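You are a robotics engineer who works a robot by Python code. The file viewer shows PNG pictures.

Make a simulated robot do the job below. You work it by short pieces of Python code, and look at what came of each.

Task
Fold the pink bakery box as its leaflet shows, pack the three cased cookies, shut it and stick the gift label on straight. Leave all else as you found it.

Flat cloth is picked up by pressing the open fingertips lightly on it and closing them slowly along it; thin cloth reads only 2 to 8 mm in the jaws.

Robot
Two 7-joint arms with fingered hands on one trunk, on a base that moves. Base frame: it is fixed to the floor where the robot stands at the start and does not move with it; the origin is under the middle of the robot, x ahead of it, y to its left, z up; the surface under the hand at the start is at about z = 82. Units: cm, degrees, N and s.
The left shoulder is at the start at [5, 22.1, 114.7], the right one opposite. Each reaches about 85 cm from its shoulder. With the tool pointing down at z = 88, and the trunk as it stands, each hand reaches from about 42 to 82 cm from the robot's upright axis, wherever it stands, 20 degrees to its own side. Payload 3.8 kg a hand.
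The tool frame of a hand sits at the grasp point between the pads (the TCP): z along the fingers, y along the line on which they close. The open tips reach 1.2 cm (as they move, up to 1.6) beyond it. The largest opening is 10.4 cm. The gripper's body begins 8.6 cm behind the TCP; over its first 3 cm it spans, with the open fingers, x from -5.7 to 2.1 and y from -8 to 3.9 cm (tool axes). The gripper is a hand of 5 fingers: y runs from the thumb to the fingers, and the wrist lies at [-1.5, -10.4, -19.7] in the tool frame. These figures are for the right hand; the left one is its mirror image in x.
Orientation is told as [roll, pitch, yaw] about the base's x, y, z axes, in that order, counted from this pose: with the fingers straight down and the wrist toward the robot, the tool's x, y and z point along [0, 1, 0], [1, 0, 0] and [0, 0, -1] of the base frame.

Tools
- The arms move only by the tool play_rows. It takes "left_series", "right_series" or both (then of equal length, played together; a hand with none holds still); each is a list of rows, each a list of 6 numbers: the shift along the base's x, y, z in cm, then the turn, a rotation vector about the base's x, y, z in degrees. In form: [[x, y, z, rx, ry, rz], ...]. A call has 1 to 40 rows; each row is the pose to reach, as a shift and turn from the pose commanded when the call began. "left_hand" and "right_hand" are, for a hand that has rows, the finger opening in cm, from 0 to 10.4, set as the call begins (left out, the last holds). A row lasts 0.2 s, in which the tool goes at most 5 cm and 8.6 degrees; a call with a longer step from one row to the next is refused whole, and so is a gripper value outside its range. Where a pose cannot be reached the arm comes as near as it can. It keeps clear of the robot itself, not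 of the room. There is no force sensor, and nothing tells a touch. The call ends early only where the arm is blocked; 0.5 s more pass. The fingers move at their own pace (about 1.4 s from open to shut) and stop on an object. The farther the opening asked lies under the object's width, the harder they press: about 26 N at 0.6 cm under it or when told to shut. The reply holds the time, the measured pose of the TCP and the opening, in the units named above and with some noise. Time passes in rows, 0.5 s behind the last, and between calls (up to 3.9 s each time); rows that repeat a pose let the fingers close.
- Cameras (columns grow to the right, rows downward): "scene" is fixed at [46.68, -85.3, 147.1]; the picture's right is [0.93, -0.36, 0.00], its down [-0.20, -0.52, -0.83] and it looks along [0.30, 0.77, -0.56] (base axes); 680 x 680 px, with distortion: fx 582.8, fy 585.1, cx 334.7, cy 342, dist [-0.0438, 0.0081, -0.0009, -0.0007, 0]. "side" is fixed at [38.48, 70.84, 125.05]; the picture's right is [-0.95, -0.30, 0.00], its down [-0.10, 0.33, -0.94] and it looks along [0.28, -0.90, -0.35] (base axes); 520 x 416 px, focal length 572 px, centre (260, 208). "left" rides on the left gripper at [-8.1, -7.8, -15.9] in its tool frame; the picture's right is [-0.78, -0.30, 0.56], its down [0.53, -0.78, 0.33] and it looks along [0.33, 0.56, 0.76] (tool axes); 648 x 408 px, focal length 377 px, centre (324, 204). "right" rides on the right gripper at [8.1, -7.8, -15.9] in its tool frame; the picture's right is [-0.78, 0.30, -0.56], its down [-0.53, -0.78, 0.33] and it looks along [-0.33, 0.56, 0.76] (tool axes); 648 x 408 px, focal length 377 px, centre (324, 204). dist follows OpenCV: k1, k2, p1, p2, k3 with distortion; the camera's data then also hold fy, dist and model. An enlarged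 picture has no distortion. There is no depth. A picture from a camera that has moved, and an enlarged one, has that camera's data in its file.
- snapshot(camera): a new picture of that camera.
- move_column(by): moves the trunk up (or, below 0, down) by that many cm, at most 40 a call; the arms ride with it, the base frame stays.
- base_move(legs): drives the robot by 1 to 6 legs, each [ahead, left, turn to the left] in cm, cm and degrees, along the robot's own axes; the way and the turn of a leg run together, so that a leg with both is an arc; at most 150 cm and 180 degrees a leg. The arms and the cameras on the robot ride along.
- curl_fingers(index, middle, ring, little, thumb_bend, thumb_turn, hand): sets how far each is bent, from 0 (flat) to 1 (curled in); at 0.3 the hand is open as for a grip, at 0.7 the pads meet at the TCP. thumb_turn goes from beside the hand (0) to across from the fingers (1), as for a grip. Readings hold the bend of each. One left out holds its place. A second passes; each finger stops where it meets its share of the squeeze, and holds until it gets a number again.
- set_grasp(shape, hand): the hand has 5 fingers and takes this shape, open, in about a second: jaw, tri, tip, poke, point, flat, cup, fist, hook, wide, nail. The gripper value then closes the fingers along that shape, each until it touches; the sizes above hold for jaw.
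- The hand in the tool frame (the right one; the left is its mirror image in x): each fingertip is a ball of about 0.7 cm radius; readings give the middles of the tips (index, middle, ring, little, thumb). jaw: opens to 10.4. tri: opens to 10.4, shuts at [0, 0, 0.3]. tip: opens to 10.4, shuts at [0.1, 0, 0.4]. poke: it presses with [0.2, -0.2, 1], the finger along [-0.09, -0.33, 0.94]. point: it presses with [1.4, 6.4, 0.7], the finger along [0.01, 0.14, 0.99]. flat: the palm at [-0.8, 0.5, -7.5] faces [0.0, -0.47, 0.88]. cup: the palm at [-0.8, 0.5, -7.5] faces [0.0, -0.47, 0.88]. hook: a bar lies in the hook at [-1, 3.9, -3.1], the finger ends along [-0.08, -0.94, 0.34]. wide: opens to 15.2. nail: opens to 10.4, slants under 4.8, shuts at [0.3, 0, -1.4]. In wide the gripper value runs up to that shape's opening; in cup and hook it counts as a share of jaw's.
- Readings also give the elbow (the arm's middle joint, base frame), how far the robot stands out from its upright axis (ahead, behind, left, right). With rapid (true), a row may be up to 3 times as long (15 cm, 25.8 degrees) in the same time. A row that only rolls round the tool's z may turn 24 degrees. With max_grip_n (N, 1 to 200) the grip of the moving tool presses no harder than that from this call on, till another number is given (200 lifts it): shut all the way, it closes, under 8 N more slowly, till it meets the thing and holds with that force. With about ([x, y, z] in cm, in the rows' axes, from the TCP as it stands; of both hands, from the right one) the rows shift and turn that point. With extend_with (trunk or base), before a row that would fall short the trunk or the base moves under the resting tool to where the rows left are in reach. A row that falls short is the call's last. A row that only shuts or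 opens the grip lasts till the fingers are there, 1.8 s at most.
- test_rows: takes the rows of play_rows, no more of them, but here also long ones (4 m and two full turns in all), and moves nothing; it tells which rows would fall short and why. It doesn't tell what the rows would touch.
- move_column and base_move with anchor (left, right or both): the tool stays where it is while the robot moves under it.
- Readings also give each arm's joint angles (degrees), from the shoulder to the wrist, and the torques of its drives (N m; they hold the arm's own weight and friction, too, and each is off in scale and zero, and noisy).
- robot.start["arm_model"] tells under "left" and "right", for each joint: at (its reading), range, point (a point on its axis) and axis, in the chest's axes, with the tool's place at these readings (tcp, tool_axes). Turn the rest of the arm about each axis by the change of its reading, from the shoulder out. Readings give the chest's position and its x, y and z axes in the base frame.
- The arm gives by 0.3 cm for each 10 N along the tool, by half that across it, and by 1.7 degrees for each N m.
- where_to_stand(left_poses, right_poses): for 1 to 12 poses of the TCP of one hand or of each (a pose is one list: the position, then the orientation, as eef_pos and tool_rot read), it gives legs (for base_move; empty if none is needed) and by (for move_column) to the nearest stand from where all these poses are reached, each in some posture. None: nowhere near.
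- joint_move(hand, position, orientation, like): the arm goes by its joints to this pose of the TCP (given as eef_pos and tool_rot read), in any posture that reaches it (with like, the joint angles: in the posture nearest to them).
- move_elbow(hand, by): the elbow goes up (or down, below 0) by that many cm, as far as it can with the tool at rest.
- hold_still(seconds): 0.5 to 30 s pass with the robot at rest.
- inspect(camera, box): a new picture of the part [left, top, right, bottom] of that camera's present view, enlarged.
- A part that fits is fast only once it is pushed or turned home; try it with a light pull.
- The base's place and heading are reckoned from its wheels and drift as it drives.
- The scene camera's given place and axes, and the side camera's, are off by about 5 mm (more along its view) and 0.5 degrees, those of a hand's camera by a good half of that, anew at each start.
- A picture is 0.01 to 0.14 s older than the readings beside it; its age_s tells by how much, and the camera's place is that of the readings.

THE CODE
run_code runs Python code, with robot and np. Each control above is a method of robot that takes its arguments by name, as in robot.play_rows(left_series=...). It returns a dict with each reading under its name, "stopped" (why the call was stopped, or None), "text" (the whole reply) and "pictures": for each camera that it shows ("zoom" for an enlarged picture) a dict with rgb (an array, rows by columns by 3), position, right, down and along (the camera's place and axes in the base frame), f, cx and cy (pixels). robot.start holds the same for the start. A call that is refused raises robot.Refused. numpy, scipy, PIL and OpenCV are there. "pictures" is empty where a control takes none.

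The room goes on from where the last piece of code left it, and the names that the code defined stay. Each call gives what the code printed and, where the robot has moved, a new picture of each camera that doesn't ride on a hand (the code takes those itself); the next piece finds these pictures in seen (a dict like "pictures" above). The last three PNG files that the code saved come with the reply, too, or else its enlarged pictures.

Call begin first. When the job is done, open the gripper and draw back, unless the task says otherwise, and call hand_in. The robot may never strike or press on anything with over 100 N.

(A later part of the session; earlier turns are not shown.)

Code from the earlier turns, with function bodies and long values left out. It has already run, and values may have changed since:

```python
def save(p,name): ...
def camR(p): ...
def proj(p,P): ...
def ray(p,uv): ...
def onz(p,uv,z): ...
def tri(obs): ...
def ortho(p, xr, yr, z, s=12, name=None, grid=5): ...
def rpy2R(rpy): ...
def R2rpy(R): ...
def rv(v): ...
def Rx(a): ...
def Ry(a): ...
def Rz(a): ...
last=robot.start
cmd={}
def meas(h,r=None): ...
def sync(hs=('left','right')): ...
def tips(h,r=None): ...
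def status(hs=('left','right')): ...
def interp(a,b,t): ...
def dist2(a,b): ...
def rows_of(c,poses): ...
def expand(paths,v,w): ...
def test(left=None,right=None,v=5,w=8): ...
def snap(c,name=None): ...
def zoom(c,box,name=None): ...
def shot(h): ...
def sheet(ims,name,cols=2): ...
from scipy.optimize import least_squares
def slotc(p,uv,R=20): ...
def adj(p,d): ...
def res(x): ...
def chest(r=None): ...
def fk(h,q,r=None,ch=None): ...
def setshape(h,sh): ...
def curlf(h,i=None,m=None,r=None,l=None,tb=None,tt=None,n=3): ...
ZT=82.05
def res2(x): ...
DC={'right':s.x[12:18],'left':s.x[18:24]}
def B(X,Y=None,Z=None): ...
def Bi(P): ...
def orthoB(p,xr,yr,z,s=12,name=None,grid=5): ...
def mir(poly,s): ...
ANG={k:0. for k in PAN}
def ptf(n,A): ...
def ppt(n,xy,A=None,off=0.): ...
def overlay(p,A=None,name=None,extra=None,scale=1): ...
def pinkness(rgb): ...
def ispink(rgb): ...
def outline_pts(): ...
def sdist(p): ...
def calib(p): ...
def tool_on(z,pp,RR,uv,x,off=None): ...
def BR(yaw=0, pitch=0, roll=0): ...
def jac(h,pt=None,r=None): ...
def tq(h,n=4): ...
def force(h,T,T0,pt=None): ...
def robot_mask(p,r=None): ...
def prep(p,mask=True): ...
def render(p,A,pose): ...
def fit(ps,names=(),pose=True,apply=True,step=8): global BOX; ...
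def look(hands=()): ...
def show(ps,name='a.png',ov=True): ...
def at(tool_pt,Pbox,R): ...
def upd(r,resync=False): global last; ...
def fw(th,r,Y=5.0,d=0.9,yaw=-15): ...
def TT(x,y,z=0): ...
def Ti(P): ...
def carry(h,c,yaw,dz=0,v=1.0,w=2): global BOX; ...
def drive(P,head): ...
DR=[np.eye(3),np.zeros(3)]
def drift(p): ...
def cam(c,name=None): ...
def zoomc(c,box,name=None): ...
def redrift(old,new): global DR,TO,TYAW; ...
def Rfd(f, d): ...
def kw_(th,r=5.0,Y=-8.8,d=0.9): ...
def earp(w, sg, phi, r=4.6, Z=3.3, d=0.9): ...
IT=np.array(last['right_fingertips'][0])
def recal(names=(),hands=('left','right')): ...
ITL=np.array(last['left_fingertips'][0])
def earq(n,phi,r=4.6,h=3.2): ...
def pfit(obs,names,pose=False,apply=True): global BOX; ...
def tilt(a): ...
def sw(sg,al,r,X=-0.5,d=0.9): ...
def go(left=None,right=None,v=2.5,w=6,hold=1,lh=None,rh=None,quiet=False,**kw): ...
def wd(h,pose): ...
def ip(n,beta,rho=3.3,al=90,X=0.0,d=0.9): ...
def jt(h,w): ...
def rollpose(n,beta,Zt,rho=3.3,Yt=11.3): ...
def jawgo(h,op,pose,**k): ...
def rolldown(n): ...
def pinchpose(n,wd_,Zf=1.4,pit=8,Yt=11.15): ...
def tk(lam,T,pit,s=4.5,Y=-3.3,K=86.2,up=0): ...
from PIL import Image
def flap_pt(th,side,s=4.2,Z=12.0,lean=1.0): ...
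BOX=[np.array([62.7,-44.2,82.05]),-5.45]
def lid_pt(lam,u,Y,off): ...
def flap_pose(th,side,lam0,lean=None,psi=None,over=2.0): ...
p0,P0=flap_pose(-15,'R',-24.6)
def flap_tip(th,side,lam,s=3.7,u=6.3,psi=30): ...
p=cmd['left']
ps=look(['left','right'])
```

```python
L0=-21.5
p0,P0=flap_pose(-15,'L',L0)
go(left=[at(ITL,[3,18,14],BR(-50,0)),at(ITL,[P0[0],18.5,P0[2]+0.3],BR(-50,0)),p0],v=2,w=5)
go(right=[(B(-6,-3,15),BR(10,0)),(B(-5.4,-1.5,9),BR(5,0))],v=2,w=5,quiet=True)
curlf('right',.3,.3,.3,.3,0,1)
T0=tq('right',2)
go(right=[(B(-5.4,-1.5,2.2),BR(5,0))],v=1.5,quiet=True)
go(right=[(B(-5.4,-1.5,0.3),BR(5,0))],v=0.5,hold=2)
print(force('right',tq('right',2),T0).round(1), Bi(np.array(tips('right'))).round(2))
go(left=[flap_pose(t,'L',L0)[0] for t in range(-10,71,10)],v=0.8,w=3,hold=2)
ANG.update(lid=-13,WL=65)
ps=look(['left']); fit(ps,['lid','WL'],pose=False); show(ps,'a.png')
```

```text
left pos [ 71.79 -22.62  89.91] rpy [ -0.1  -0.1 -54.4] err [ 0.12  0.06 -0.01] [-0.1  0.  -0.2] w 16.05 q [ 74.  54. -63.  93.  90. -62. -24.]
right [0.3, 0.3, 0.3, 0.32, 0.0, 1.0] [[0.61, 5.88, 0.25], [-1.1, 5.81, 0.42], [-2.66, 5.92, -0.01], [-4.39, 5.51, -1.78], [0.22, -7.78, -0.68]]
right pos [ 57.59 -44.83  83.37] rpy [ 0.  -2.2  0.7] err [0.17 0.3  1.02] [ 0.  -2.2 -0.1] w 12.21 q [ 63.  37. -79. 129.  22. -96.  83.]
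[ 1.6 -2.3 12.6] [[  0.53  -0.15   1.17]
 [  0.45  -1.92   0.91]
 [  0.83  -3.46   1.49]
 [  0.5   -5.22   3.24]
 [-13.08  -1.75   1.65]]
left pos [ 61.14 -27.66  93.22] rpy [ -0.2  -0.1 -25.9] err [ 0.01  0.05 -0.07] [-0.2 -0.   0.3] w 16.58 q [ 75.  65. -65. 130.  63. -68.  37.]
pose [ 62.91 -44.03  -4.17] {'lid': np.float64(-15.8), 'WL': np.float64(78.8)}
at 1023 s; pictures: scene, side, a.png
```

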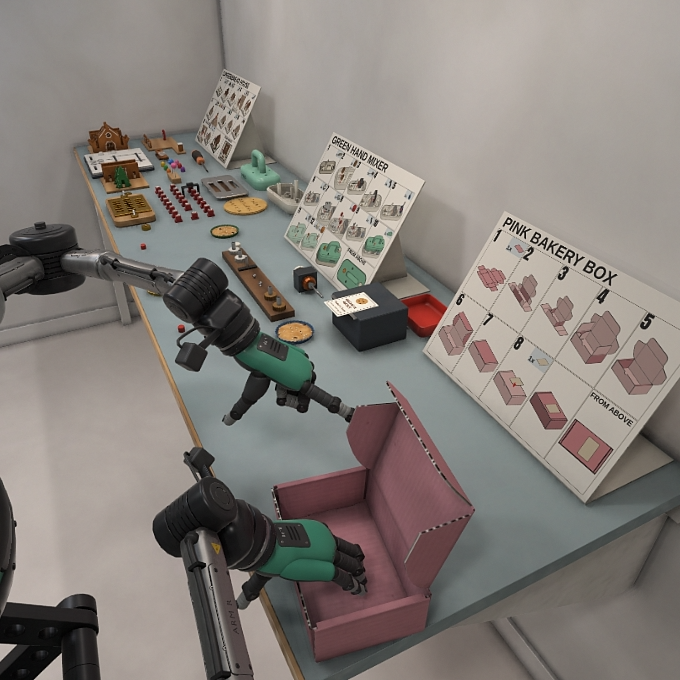

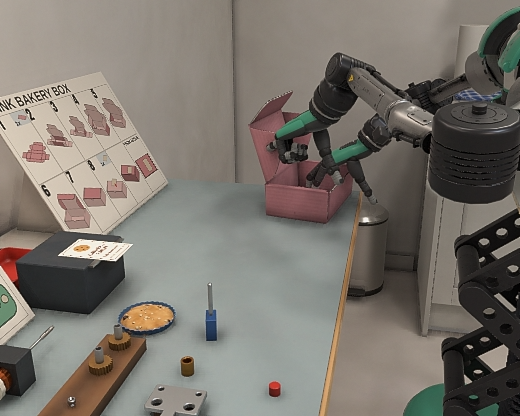

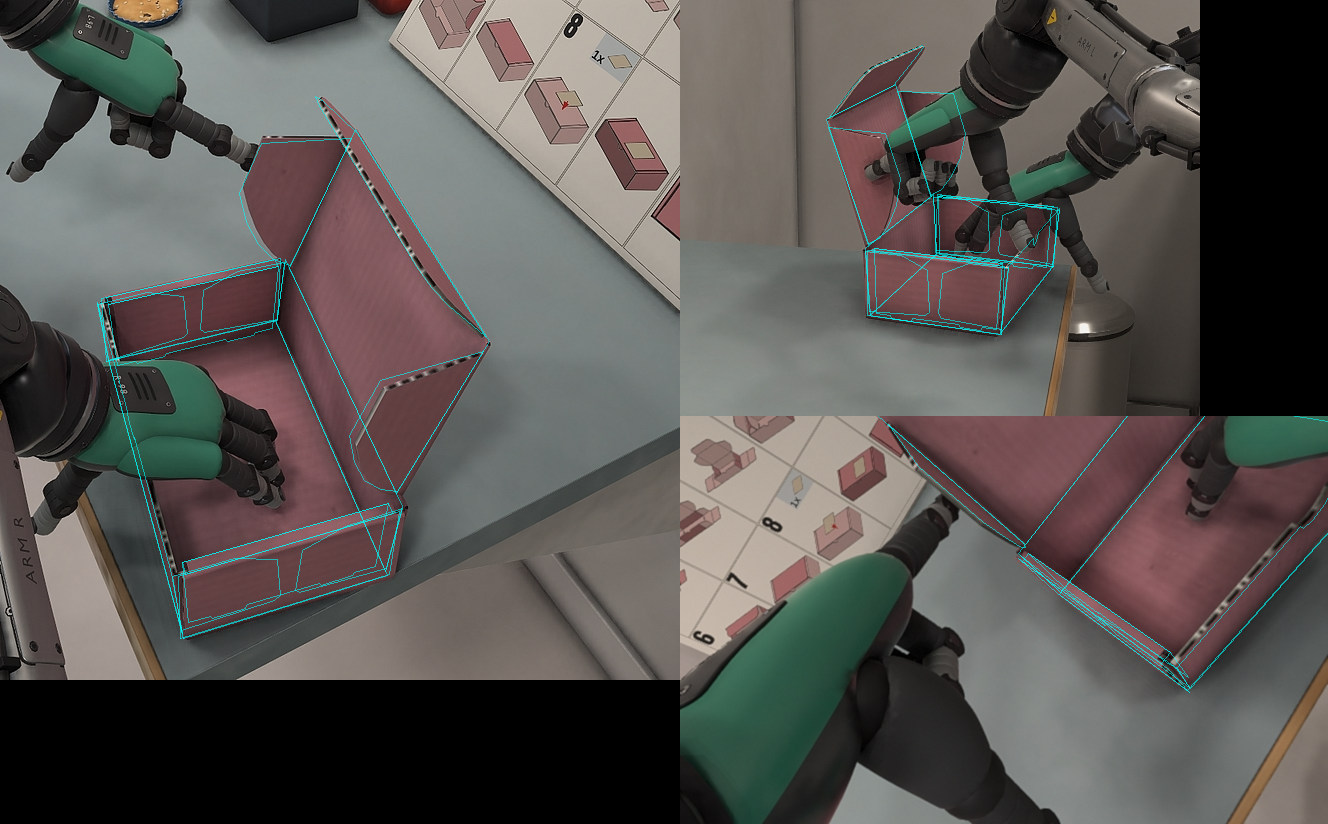

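```python
go(left=[flap_tip(t,'L',l,psi=p) for t,l,p in ((75,-16,25),(85,-17,28),(95,-19,32),(105,-21,36),(114,-22,40))],v=0.7,w=3,hold=3)
p=cmd['left']
go(left=(p[0]+B(0,6,0)-B(0,0,0),p[1]),v=1.0,hold=3)
upd(robot.hold_still(seconds=2))
ANG.update(lid=-20,WL=88)
ps=look(['left','right']); fit(ps,['lid','T','WL','WR']); show(ps,'a.png')
```

```text
left pos [ 63.7  -28.38  93.63] rpy [ -0.1   0.  -43.8] err [-0.03  0.06 -0.07] [-0.1  0.1  0.4] w 15.83 q [ 75.  61. -64. 119.  77. -64.  10.]
left pos [ 64.03 -22.44  93.41] rpy [  0.    0.  -44.1] err [-0.13  0.01 -0.29] [0.  0.  0.1] w 16.1 q [ 73.  69. -61. 117.  84. -61.  -1.]
pose [ 63.1  -43.93  -4.59] {'lid': np.float64(-19.3), 'T': np.float64(57.5), 'WL': np.float64(83.7), 'WR': np.float64(87.6)}
at 1031 s; pictures: scene, side, a.png
```

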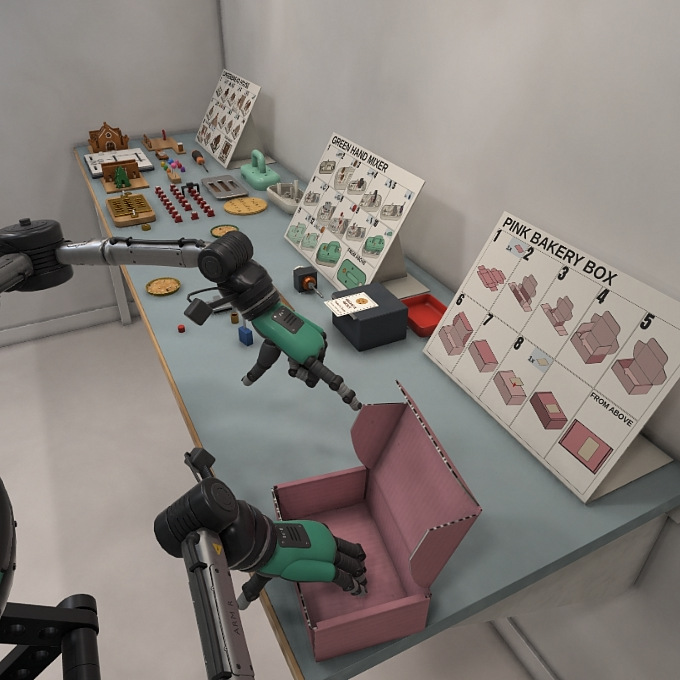

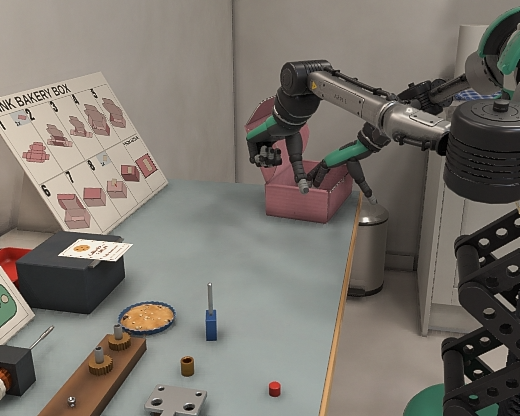

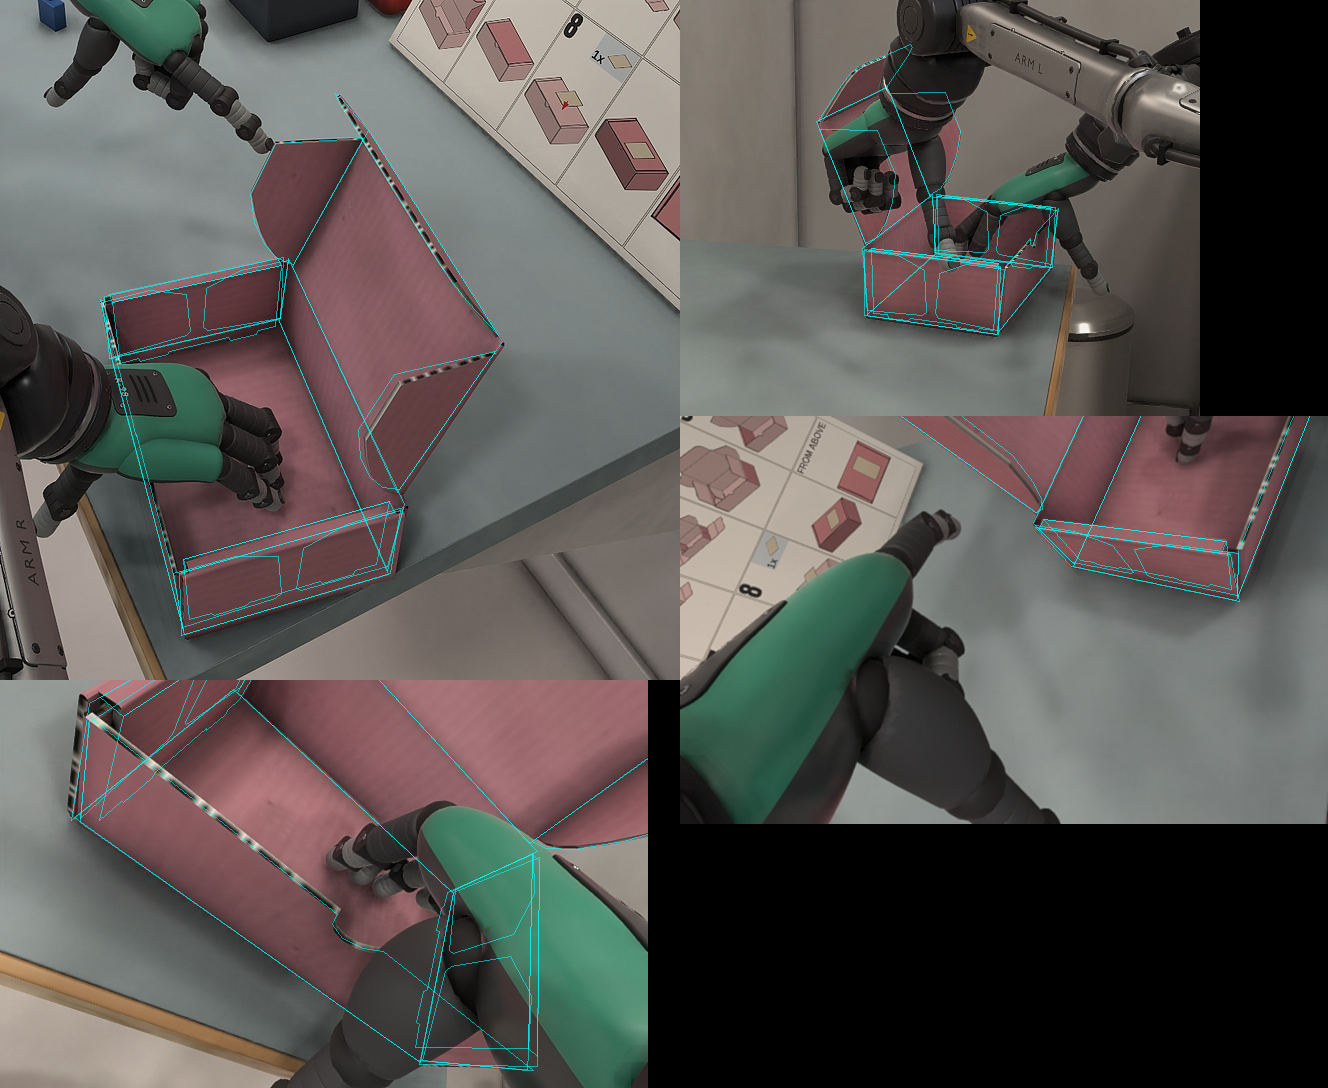

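```python
go(left=[flap_tip(t,'L',l,psi=p) for t,l,p in ((80,-19,40),(95,-19,40),(105,-21,40),(119,-22,42))],v=0.8,w=3,hold=3)
p=cmd['left']
go(left=[(p[0]+B(0,6,0)-B(0,0,0),p[1]),(B(-6,22,17),BR(-40,0))],v=1.5,hold=1)
p=cmd['right']
go(right=[(p[0]+[0,0,2.4],p[1]),(p[0]+[0,0,10],p[1]),(B(-6,-6,16),BR(12,0))],v=1.5)
ANG.update(WL=88)
ps=look(['left','right']); fit(ps,['lid','T','WL','WR']); show(ps,'a.png')
```

```text
left pos [ 64.33 -28.35  93.6 ] rpy [  0.   -0.2 -46.5] err [-0.01  0.12 -0.07] [-0.1 -0.1  0.1] w 16.19 q [ 76.  60. -64. 117.  79. -63.   6.]
left pos [ 58.84 -21.46  98.89] rpy [  0.2   0.  -44.8] err [-0.04  0.06 -0.16] [ 0.1 -0.1 -0.2] w 16.12 q [ 76.  78. -56. 127.  93. -65.   1.]
right pos [ 56.9  -49.09  98.19] rpy [ 0.2 -0.1  7.1] err [0.26 0.34 0.14] [ 0.2 -0.1 -0.3] w 12.21 q [  73.   43.  -56.  138.   50. -105.   71.]
pose [ 63.04 -44.05  -4.38] {'lid': np.float64(-19.5), 'T': np.float64(58.4), 'WL': np.float64(87.4), 'WR': np.float64(85.9)}
at 1040 s; pictures: scene, side, a.png
```

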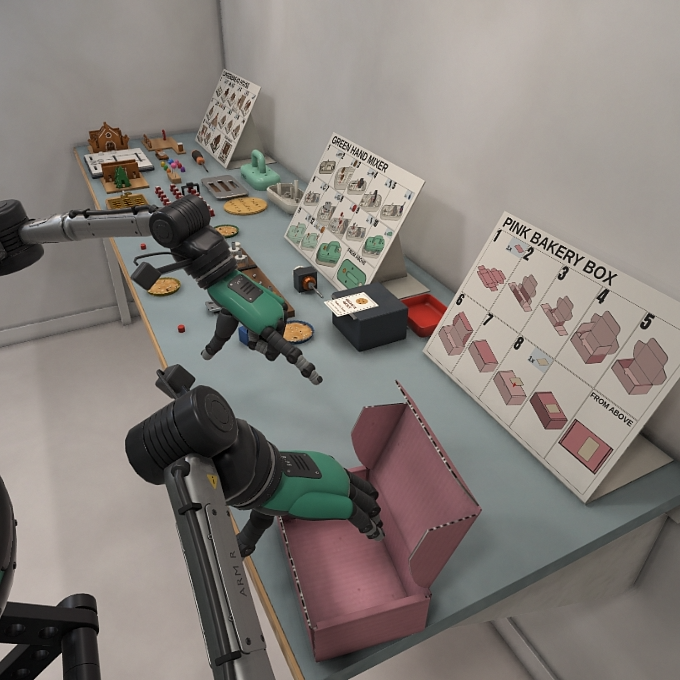

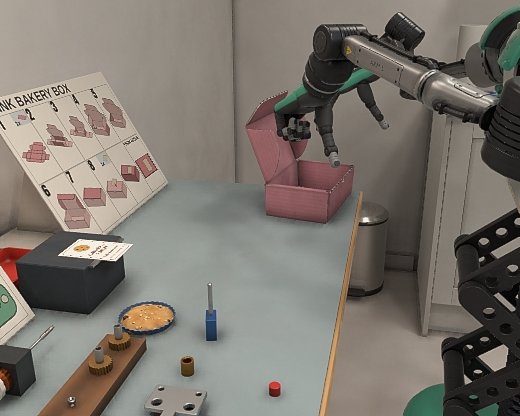

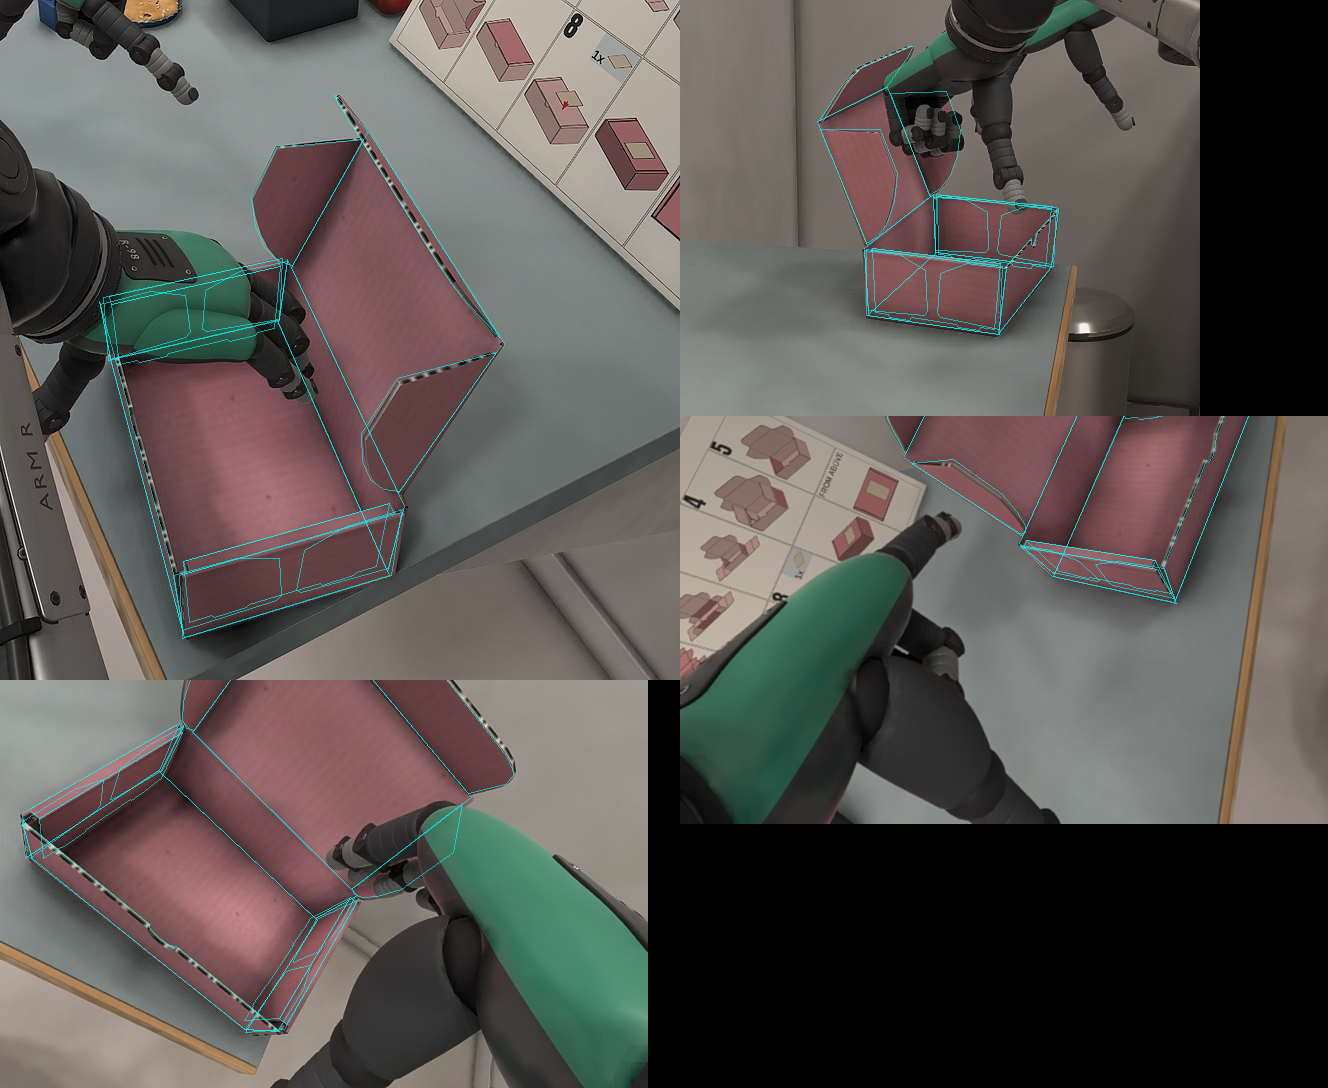

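```python
print(DR,DC,ZT)
zs=[zoomc('scene',[265,305,325,365]),zoomc('scene',[132,256,192,316]),zoomc('scene',[195,202,255,262]),zoomc('side',[105,285,185,349])]
W=Image.new('RGB',(1360,1360))
for i,z in enumerate(zs): W.paste(Image.fromarray(z['rgb']),((i%2)*680,(i//2)*680))
W.save('a.png')
```

```text
[array([[ 1.   ,  0.003,  0.   ],
       [-0.003,  1.   ,  0.   ],
       [ 0.   ,  0.   ,  1.   ]]), array([-0.335,  0.748,  0.   ])] {'right': array([-0.009,  0.071,  0.878,  0.193, -0.283,  0.22 ]), 'left': array([-0.145, -0.06 ,  0.295, -0.154, -0.237,  0.399]), 'scene': array([ 0.092,  0.209, -0.994,  0.135,  0.341,  0.293]), 'side': array([ 0.522,  0.45 , -0.41 ,  0.134,  0.434, -0.038])} 82.05
at 1040 s; pictures: a.png
```

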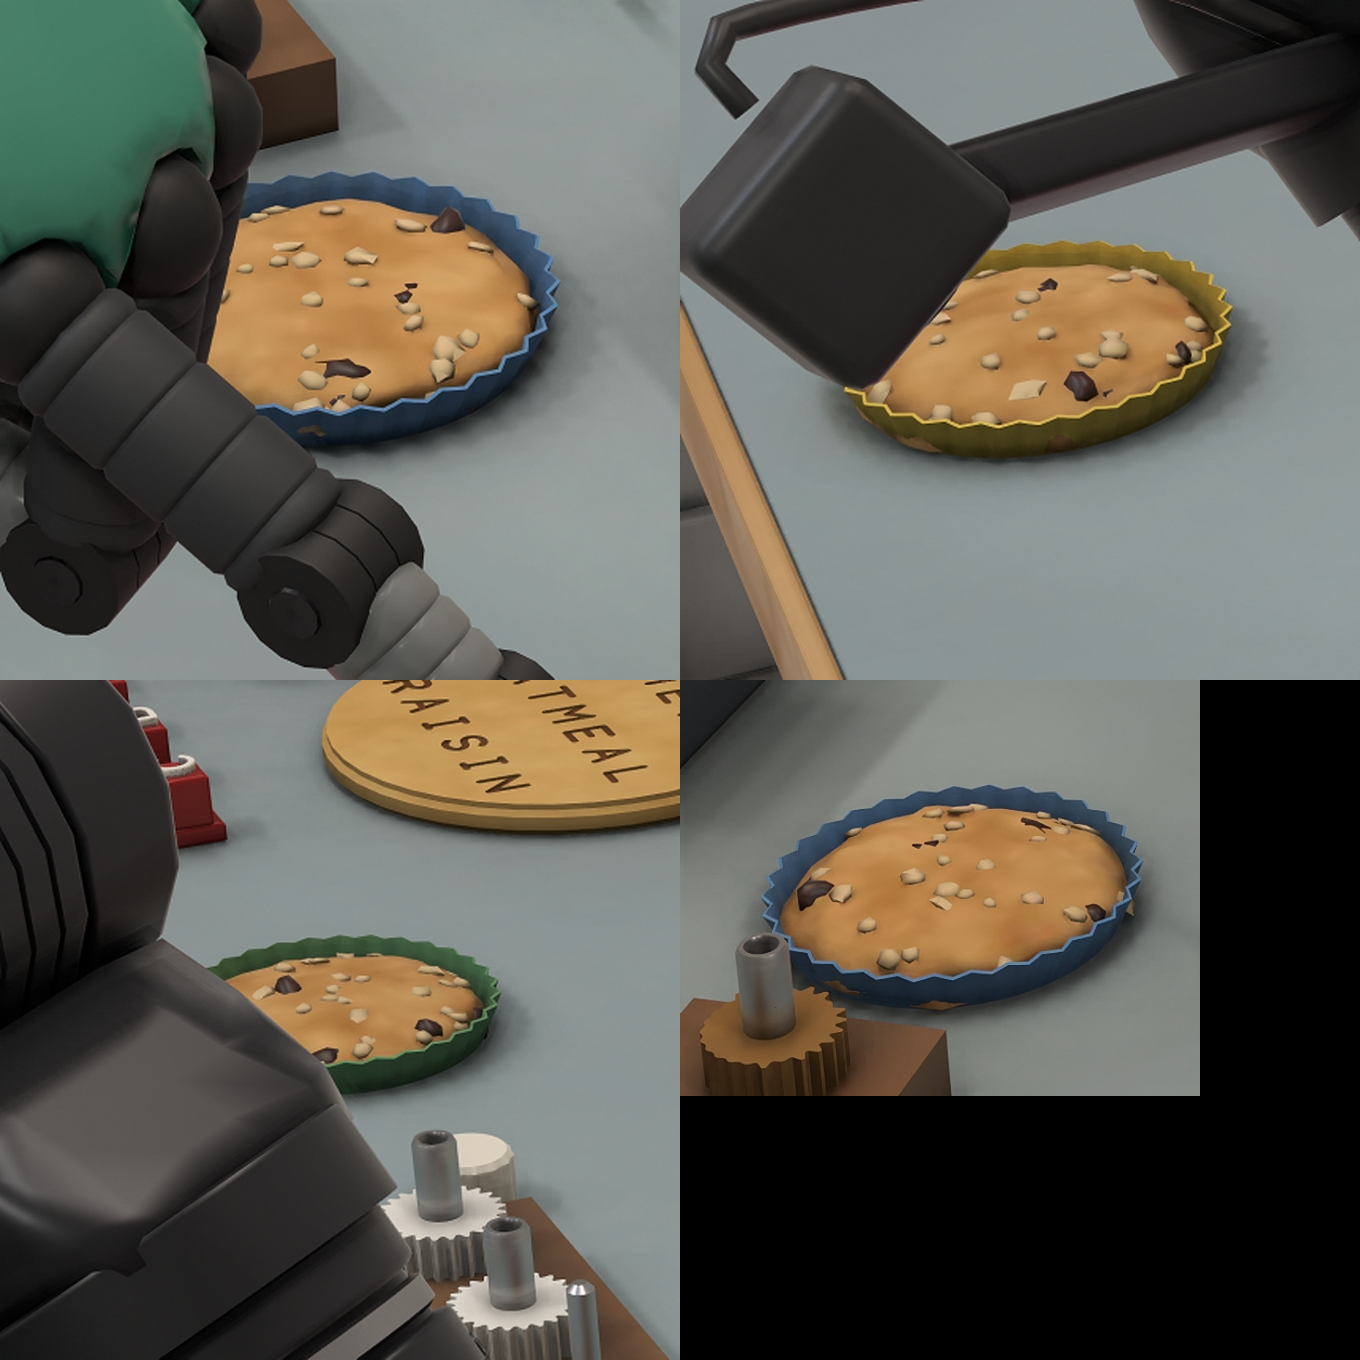

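```python
z=zs[3]
rim=np.array([[83,230],[463,190],[300,107],[230,300],[140,143],[420,130],[420,252],[130,283]])
for hz in (0.9,1.1,1.3):
    P=onz(z,rim,ZT+hz)[:,:2]
    s=least_squares(lambda x:np.linalg.norm(P-x[:2],axis=1)-x[2],[74,10,4]); print(hz,s.x.round(2),s.fun.round(2))
print(onz(z,np.array([[240,328],[330,322],[400,295],[150,312]]),ZT).round(2))
go(right=(B(-9,-17,17),BR(20,0)),left=(B(-8,8,16),BR(-5,0)),v=2.5,w=6)
setshape('left','tri')
go(left=(B(-6.75,4.5,10),BR(0,0)),lh=4.0,v=2,hold=4)
go(left=(B(-6.75,4.5,5.0),BR(0,0)),v=1.0,hold=2)
print(Bi(np.array(tips('left'))).round(2))
ps=look(['left']); show(ps,'a.png')
```

```text
0.9 [74.1  10.31  4.03] [-0.04  0.03 -0.07 -0.07  0.11 -0.03  0.06  0.02]
1.1 [73.93 10.6   4.01] [-0.04  0.03 -0.07 -0.07  0.11 -0.03  0.06  0.02]
1.3 [73.75 10.9   3.99] [-0.04  0.03 -0.07 -0.07  0.1  -0.03  0.06  0.02]
[[73.08 13.76 82.05]
 [71.41 13.   82.05]
 [70.48 11.63 82.05]
 [75.16 13.78 82.05]]
Traceback (most recent call last):
  File "code98", line 8, in <module>
    go(right=(B(-9,-17,17),BR(20,0)),left=(B(-8,8,16),BR(-5,0)),v=2.5,w=6)
    ~~^^^^^^^^^^^^^^^^^^^^^^^^^^^^^^^^^^^^^^^^^^^^^^^^^^^^^^^^^^^^^^^^^^^^
  File "code61", line 9, in go
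    if 'fall short' in t: raise RuntimeError('not moved: '+t.split('\n')[0])
                          ^^^^^^^^^^^^^^^^^^^^^^^^^^^^^^^^^^^^^^^^^^^^^^^^^^
RuntimeError: not moved: right hand would fall short: row 3, 4, 5, 6 (row 3: joint 4 at its end (1 is at the shoulder); short by 1.5 cm and 1.0 degrees; the last pose is in reach with the trunk moved by -15.0 cm; with extend_with the robot looks for a place from which the rows are in reach)
at 1040 s; pictures: scene, side
```

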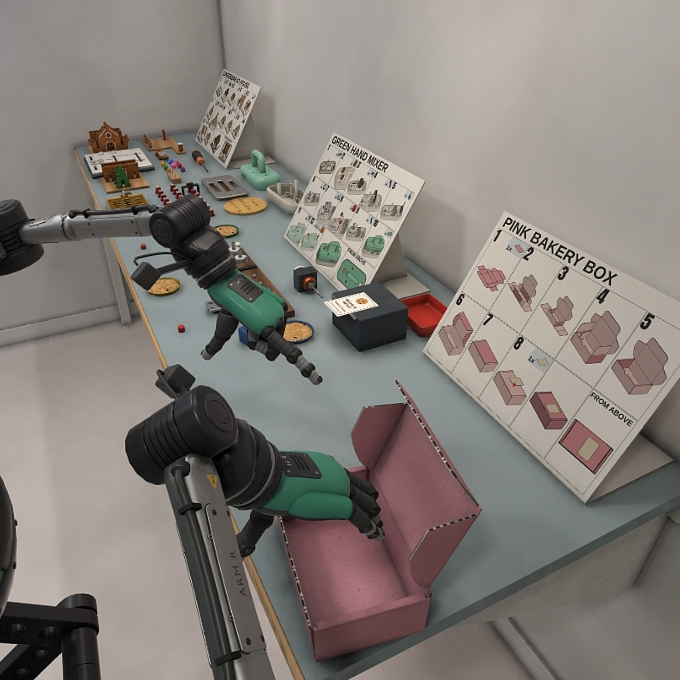

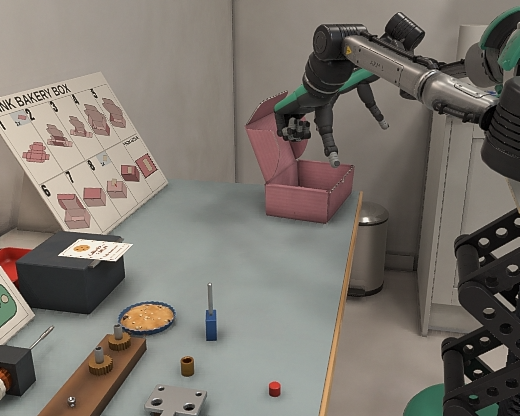

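```python
go(right=[(B(-5.5,-13,19),BR(32,0)),(B(-2,-23,20),BR(30,0))],v=2.5,w=6)
setshape('left','tri')
go(left=[(B(-6,12,15),BR(-25,0)),(B(-6.75,4.5,11),BR(0,0))],lh=4.0,v=2,hold=3)
go(left=(B(-6.75,4.5,5.0),BR(0,0)),v=1.0,hold=2)
print(Bi(np.array(tips('left'))).round(2))
ps=look(['left']); show(ps,'a.png')
```

```text
right pos [ 59.29 -66.72 102.16] rpy [ 0.1  0.  25.9] err [0.   0.11 0.11] [0.1 0.  0.3] w 12.21 q [ 60.  88. -34. 132.  88. -69.  22.]
left pos [ 56.61 -38.85  92.94] rpy [-0.2  0.3 -4.3] err [-0.04  0.19 -0.11] [-0.2  0.3  0.1] w 3.75 q [ 80.  37. -74. 133.  44. -98.  80.]
left pos [ 56.69 -38.97  87.04] rpy [-0.2  0.3 -4.3] err [ 0.04  0.07 -0.01] [-0.2  0.3  0.1] w 3.75 q [ 74.  38. -81. 132.  34. -93.  81.]
[[-4.01  3.71  4.56]
 [-4.1   5.46  4.56]
 [-7.43  7.05 10.51]
 [-7.52  8.22 11.21]
 [-9.35  4.53  4.72]]
at 1050 s; pictures: scene, side, a.png
```

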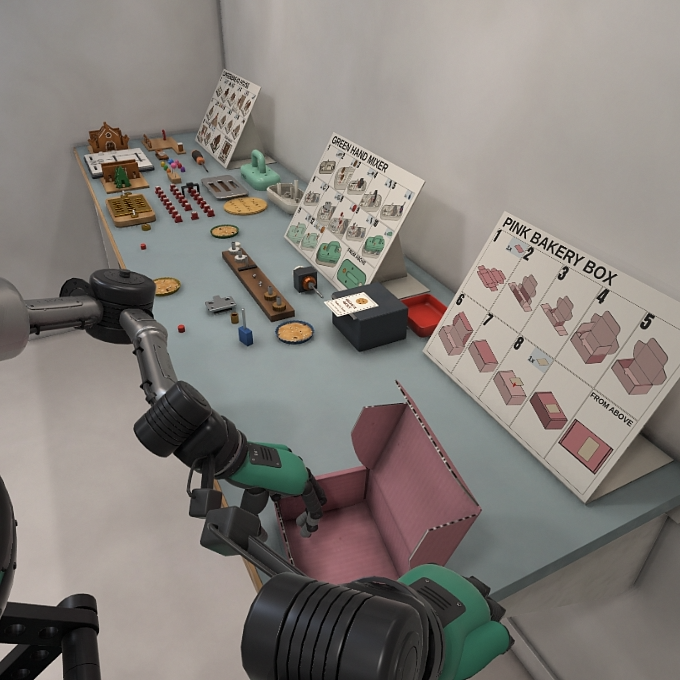

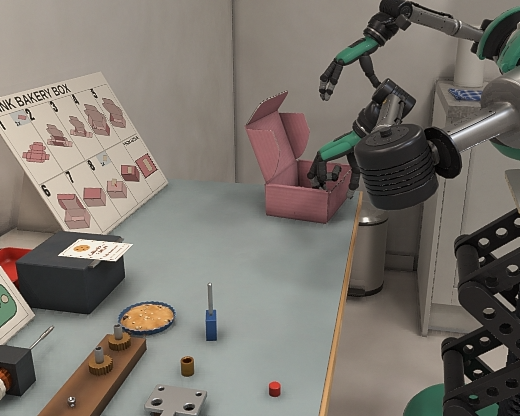

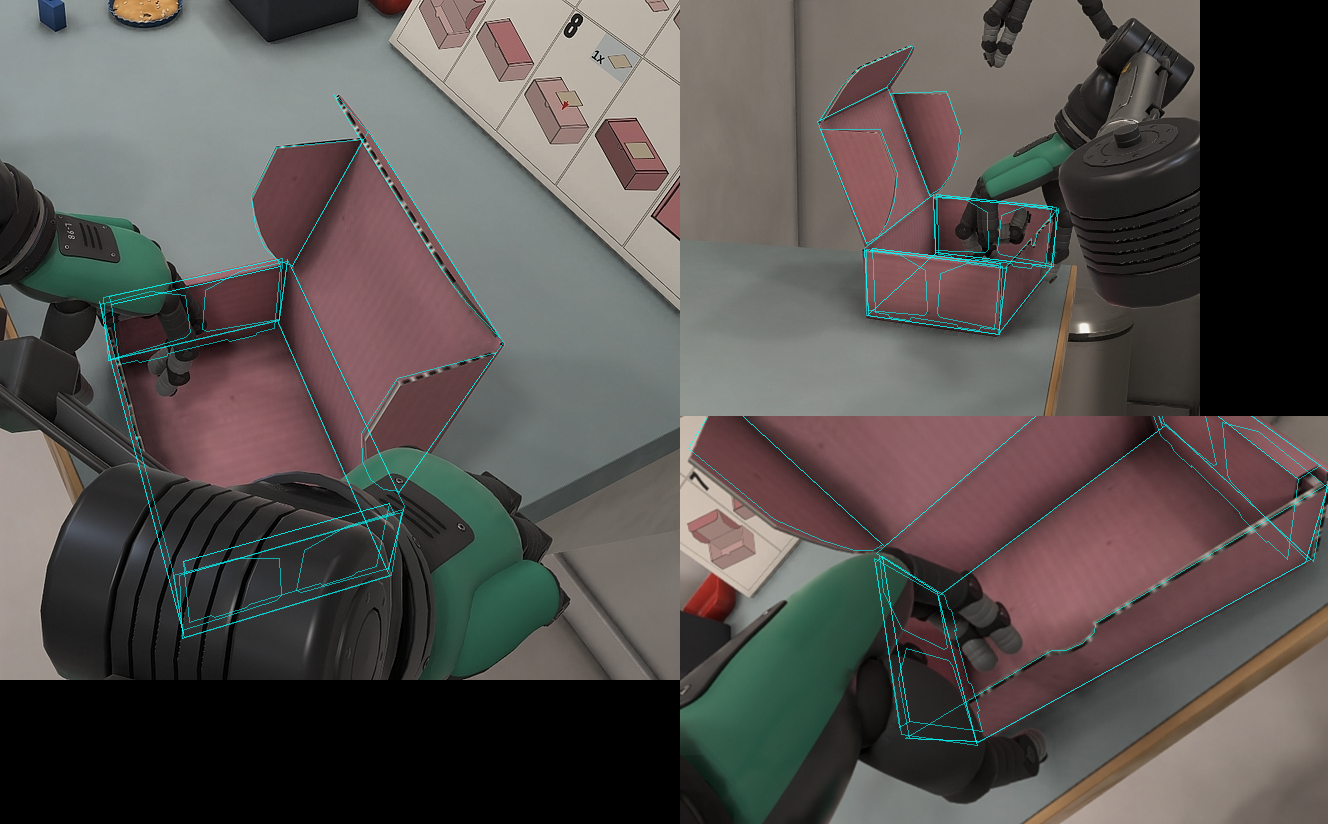

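```python
go(left=cmd['left'],lh=0,hold=5)
carry('left',(65,-25),2.0,dz=0.1,v=1.0,w=1.5)
go(left=cmd['left'],lh=3.5,hold=4)
p=cmd['left']
go(left=(p[0]+[0,0,7],p[1]),v=1.5)
SB=[190,250,520,580]; DB=[150,70,390,280]
ps=look(['left']); fit(ps,['lid','T','WL','WR']); show(ps,'a.png')
```

```text
left pos [ 56.68 -38.97  87.05] rpy [-0.2  0.2 -4.3] err [0.03 0.07 0.  ] [-0.2  0.2  0.1] w 0.03 q [ 74.  38. -81. 132.  34. -93.  81.]
left pos [ 57.99 -20.61  87.08] rpy [ 0.  -0.1  2. ] err [-0.11  0.13 -0.07] [ 0.  -0.1 -0. ] w 0.03 q [ 71.  76. -75. 139.  42. -71.  69.]
left pos [ 58.   -20.62  87.07] rpy [ 0.  -0.1  2. ] err [-0.1   0.12 -0.08] [ 0.  -0.1 -0. ] w 3.43 q [ 71.  76. -75. 139.  42. -71.  69.]
left pos [ 58.17 -20.62  94.06] rpy [ 0.  -0.1  2. ] err [ 0.07  0.12 -0.09] [ 0.  -0.1 -0. ] w 3.43 q [ 78.  77. -67. 140.  56. -78.  65.]
pose [ 64.91 -25.13  -0.03] {'lid': np.float64(-18.0), 'T': np.float64(58.5), 'WL': np.float64(85.0), 'WR': np.float64(91.5)}
at 1061 s; pictures: scene, side, a.png
```

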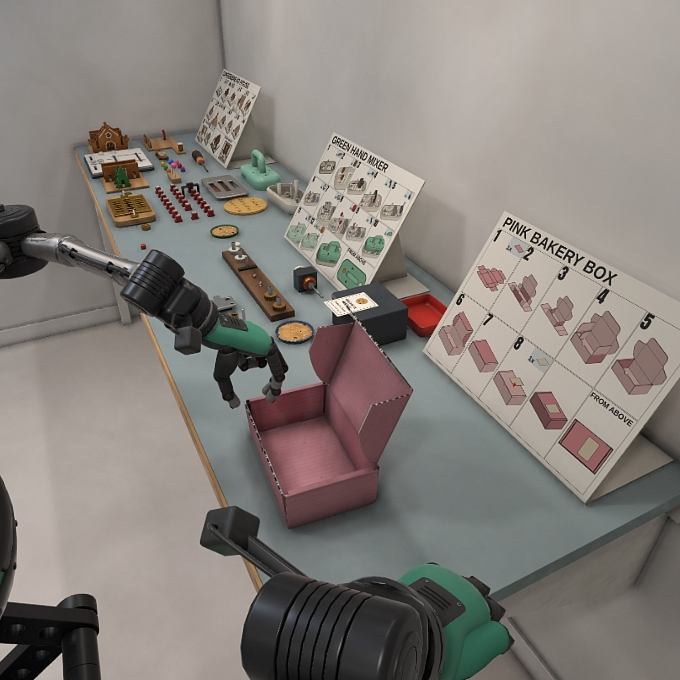

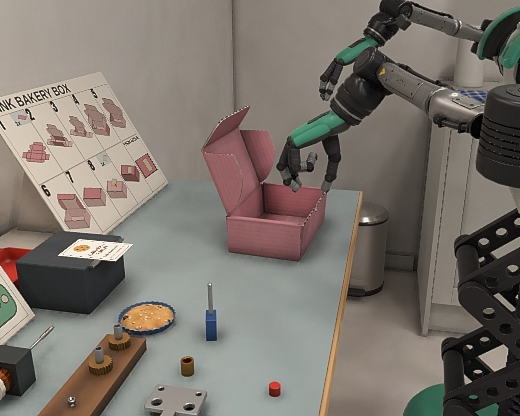

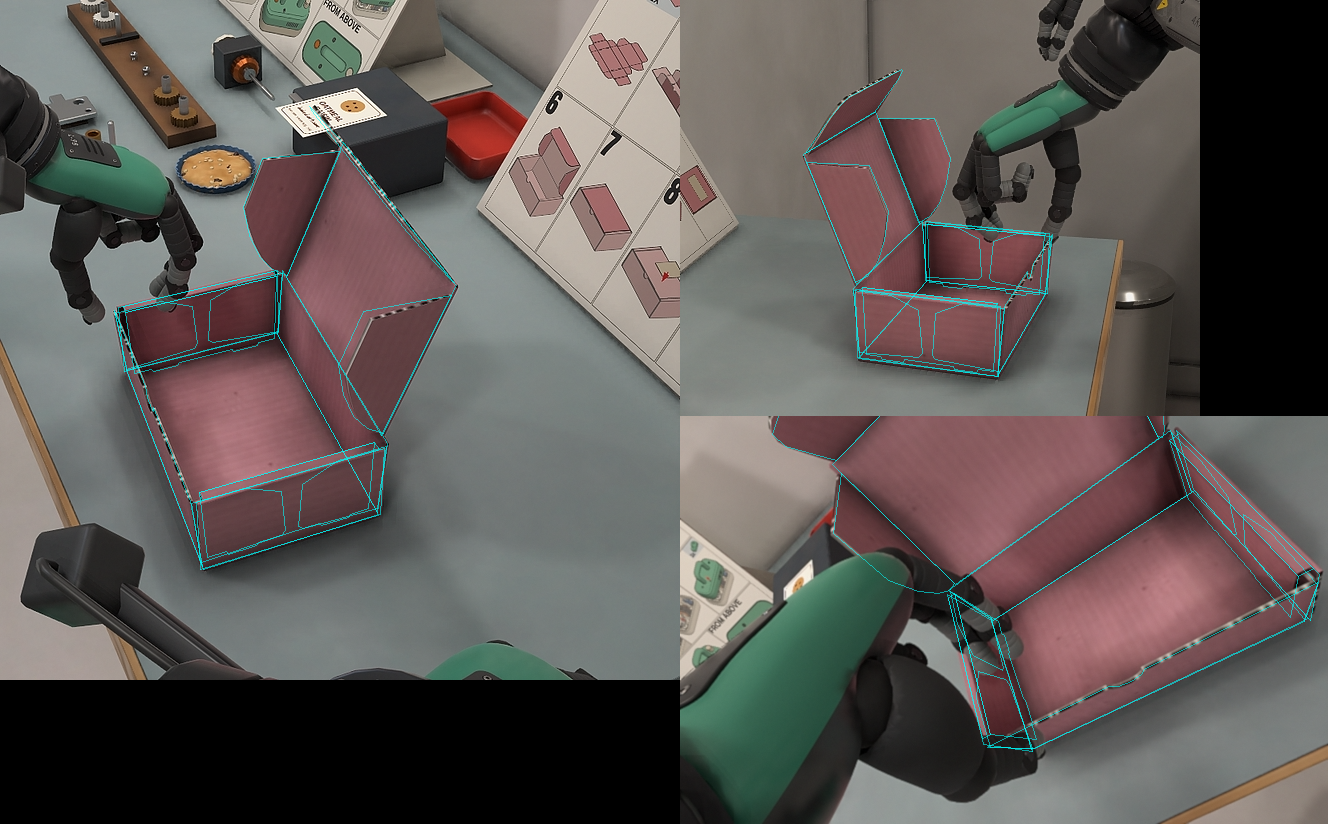

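```python
go(left=(np.array([60,-18,104.]),rpy2R([0,0,-15])),right=(np.array([59,-70,107.]),rpy2R([0,0,28])),v=2.5)
ps=[prep(cam('left')),prep(cam('right'))]; print(last['robot x, y, heading'], last.get('stands out'))
print([k for k in last])
drive((11.8,-12),4.0)
status()
go(left=(np.array([58,-3,102.]),rpy2R([0,0,-35])),v=2.5)
ps=recal()
ps=look(['left','right']); show(ps,'a.png')
```

```text
left pos [ 59.7  -17.91 103.93] rpy [  0.2   0.  -14.8] err [-0.3   0.09 -0.07] [ 0.2 -0.1  0.2] w 3.43 q [ 89.  80. -60. 130.  82. -76.  34.]
right pos [ 59.16 -69.88 106.9 ] rpy [ 0.1 -0.2 27.8] err [ 0.16  0.12 -0.1 ] [ 0.2 -0.1 -0.2] w 12.21 q [ 63.  91. -29. 127.  98. -73.  13.]
[15.78, -42.82, 1.9] [50.9, 36.4, 57.5, 58.0]
['stopped', 'text', 't', 'left_eef_pos', 'left_tool_rot', 'left_width', 'left_shape', 'left_bend', 'left_fingertips', 'left_joint angles', 'left_joint torques', 'left_elbow', 'right_eef_pos', 'right_tool_rot', 'right_width', 'right_shape', 'right_bend', 'right_fingertips', 'right_joint angles', 'right_joint torques', 'right_elbow', "left joints allow a turn about the tool's z of", "right joints allow a turn about the tool's z of", 'trunk travel left (down, up)', 'robot x, y, heading', 'stands out', 'chest position', 'chest axes', 'pictures']
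[11.79, -12.32, 4.2]
left pos [ 54.94  13.71 104.12] rpy [  0.3   0.  -12.5] err [0. 0. 0.] [0. 0. 0.] w 3.43 q [ 89.  80. -60. 130.  82. -76.  34.]
right pos [ 56.43 -38.23 106.97] rpy [ 0.2  0.  30.6] err [0. 0. 0.] [0. 0. 0.] w 12.21 q [ 63.  91. -29. 127.  98. -74.  12.]
left pos [ 58.21  -2.78 101.97] rpy [  0.1   0.  -34.9] err [ 0.21  0.22 -0.03] [ 0.1 -0.1  0.1] w 3.43 q [ 90.  50. -66. 121.  75. -76.  31.]
pose [ 65.36 -25.64   0.67] {}
drift [ 0.457 -0.51   0.   ] 0.6999358145391187
at 1068 s; pictures: scene, side, a.png
```

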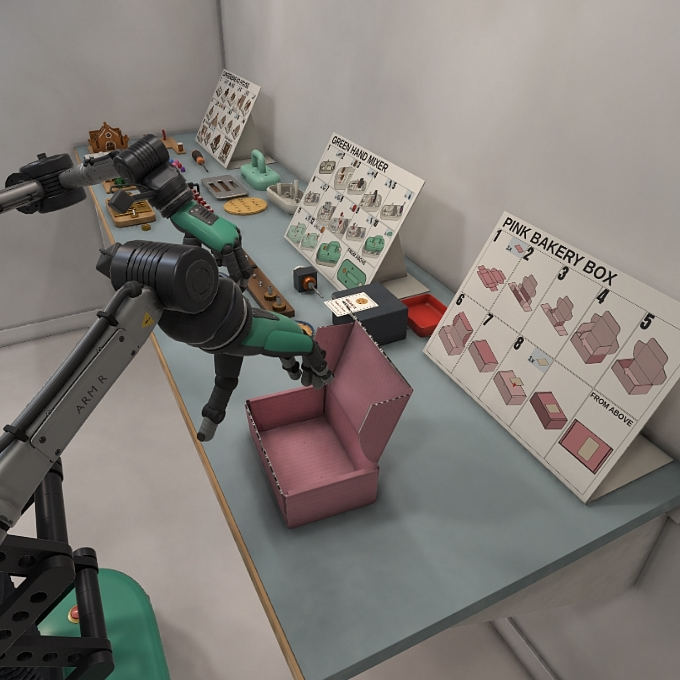

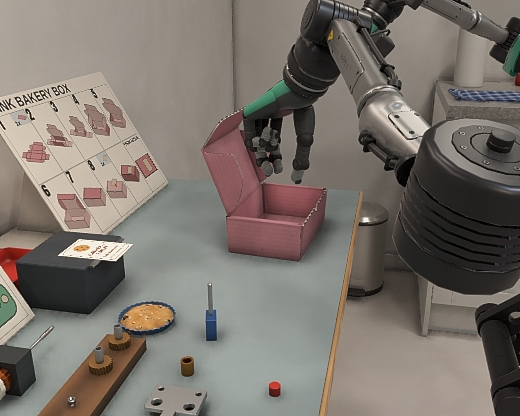

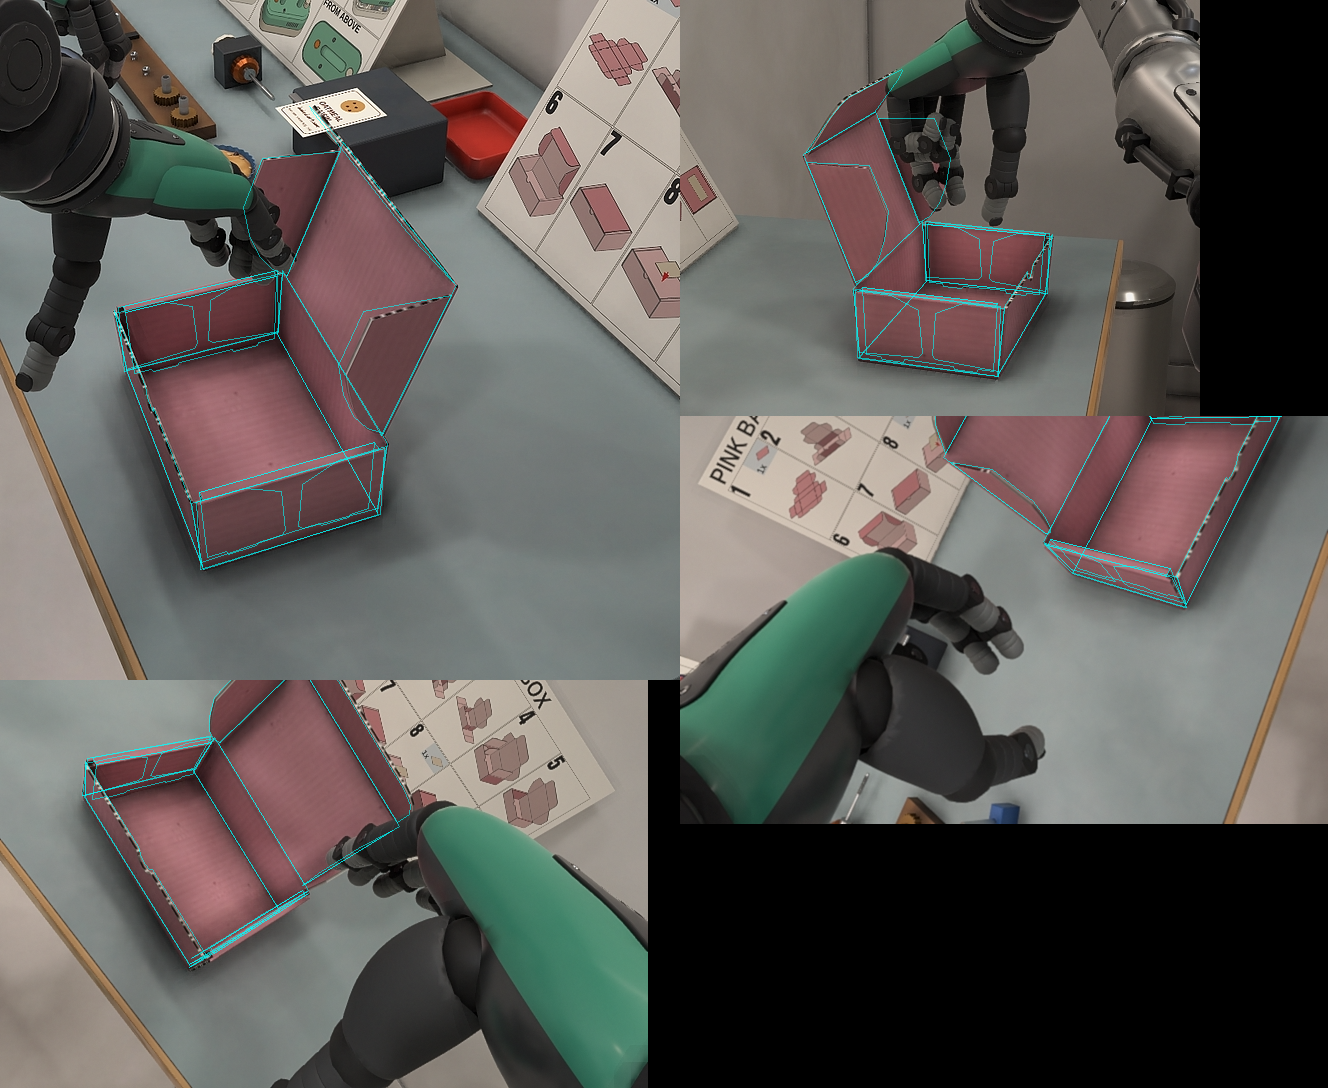

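```python
go(right=[(np.array([55,-50,105.]),rpy2R([0,0,15])),(np.array([44,-62,95.]),rpy2R([0,0,-20]))],v=3,w=7)
go(left=(np.array([68,22,100.]),rpy2R([0,0,0])),lh=9.8,v=3,w=7,hold=3)
print(last['left_fingertips'],last['left_width'])
pA=cam('left')
go(left=(np.array([62,20,100.]),rpy2R([0,0,25])),lh=8.0,v=3,w=7,hold=4)
print(last['left_fingertips'],last['left_width'])
pB=cam('left')
sheet([pA,pB,ortho(pA,(58,95),(-5,28),ZT+1.1,s=16),ortho(pB,(58,95),(-5,28),ZT+1.1,s=16)],'a.png')
```

```text
right pos [ 43.75 -61.84  95.28] rpy [ -0.1  -0.2 -20.2] err [-0.25  0.16  0.28] [-0.2 -0.2 -0.2] w 12.21 q [ 65. 144. -73. 136.  88. -34.  29.]
left pos [68.1  22.03 99.77] rpy [0.  0.  0.1] err [ 0.1   0.03 -0.23] [ 0.  -0.   0.1] w 9.52 q [ 87.  66. -65. 101.  70. -72.  29.]
[[-0.91, 5.62, 0.42], [0.93, 5.63, 0.37], [2.54, -0.65, -5.64], [3.65, -0.7, -6.16], [-0.02, -5.62, 0.2]] 9.52
left pos [62.05 20.1  99.85] rpy [-0.1 -0.2 25. ] err [ 0.05  0.1  -0.15] [-0.  -0.2 -0. ] w 7.92 q [ 86.  70. -65. 118.  58. -88.  65.]
[[-0.84, 4.7, 0.43], [0.9, 4.72, 0.42], [2.54, -0.65, -5.64], [3.65, -0.7, -6.16], [0.0, -4.76, 0.36]] 7.92
at 1076 s; pictures: scene, side, a.png
```

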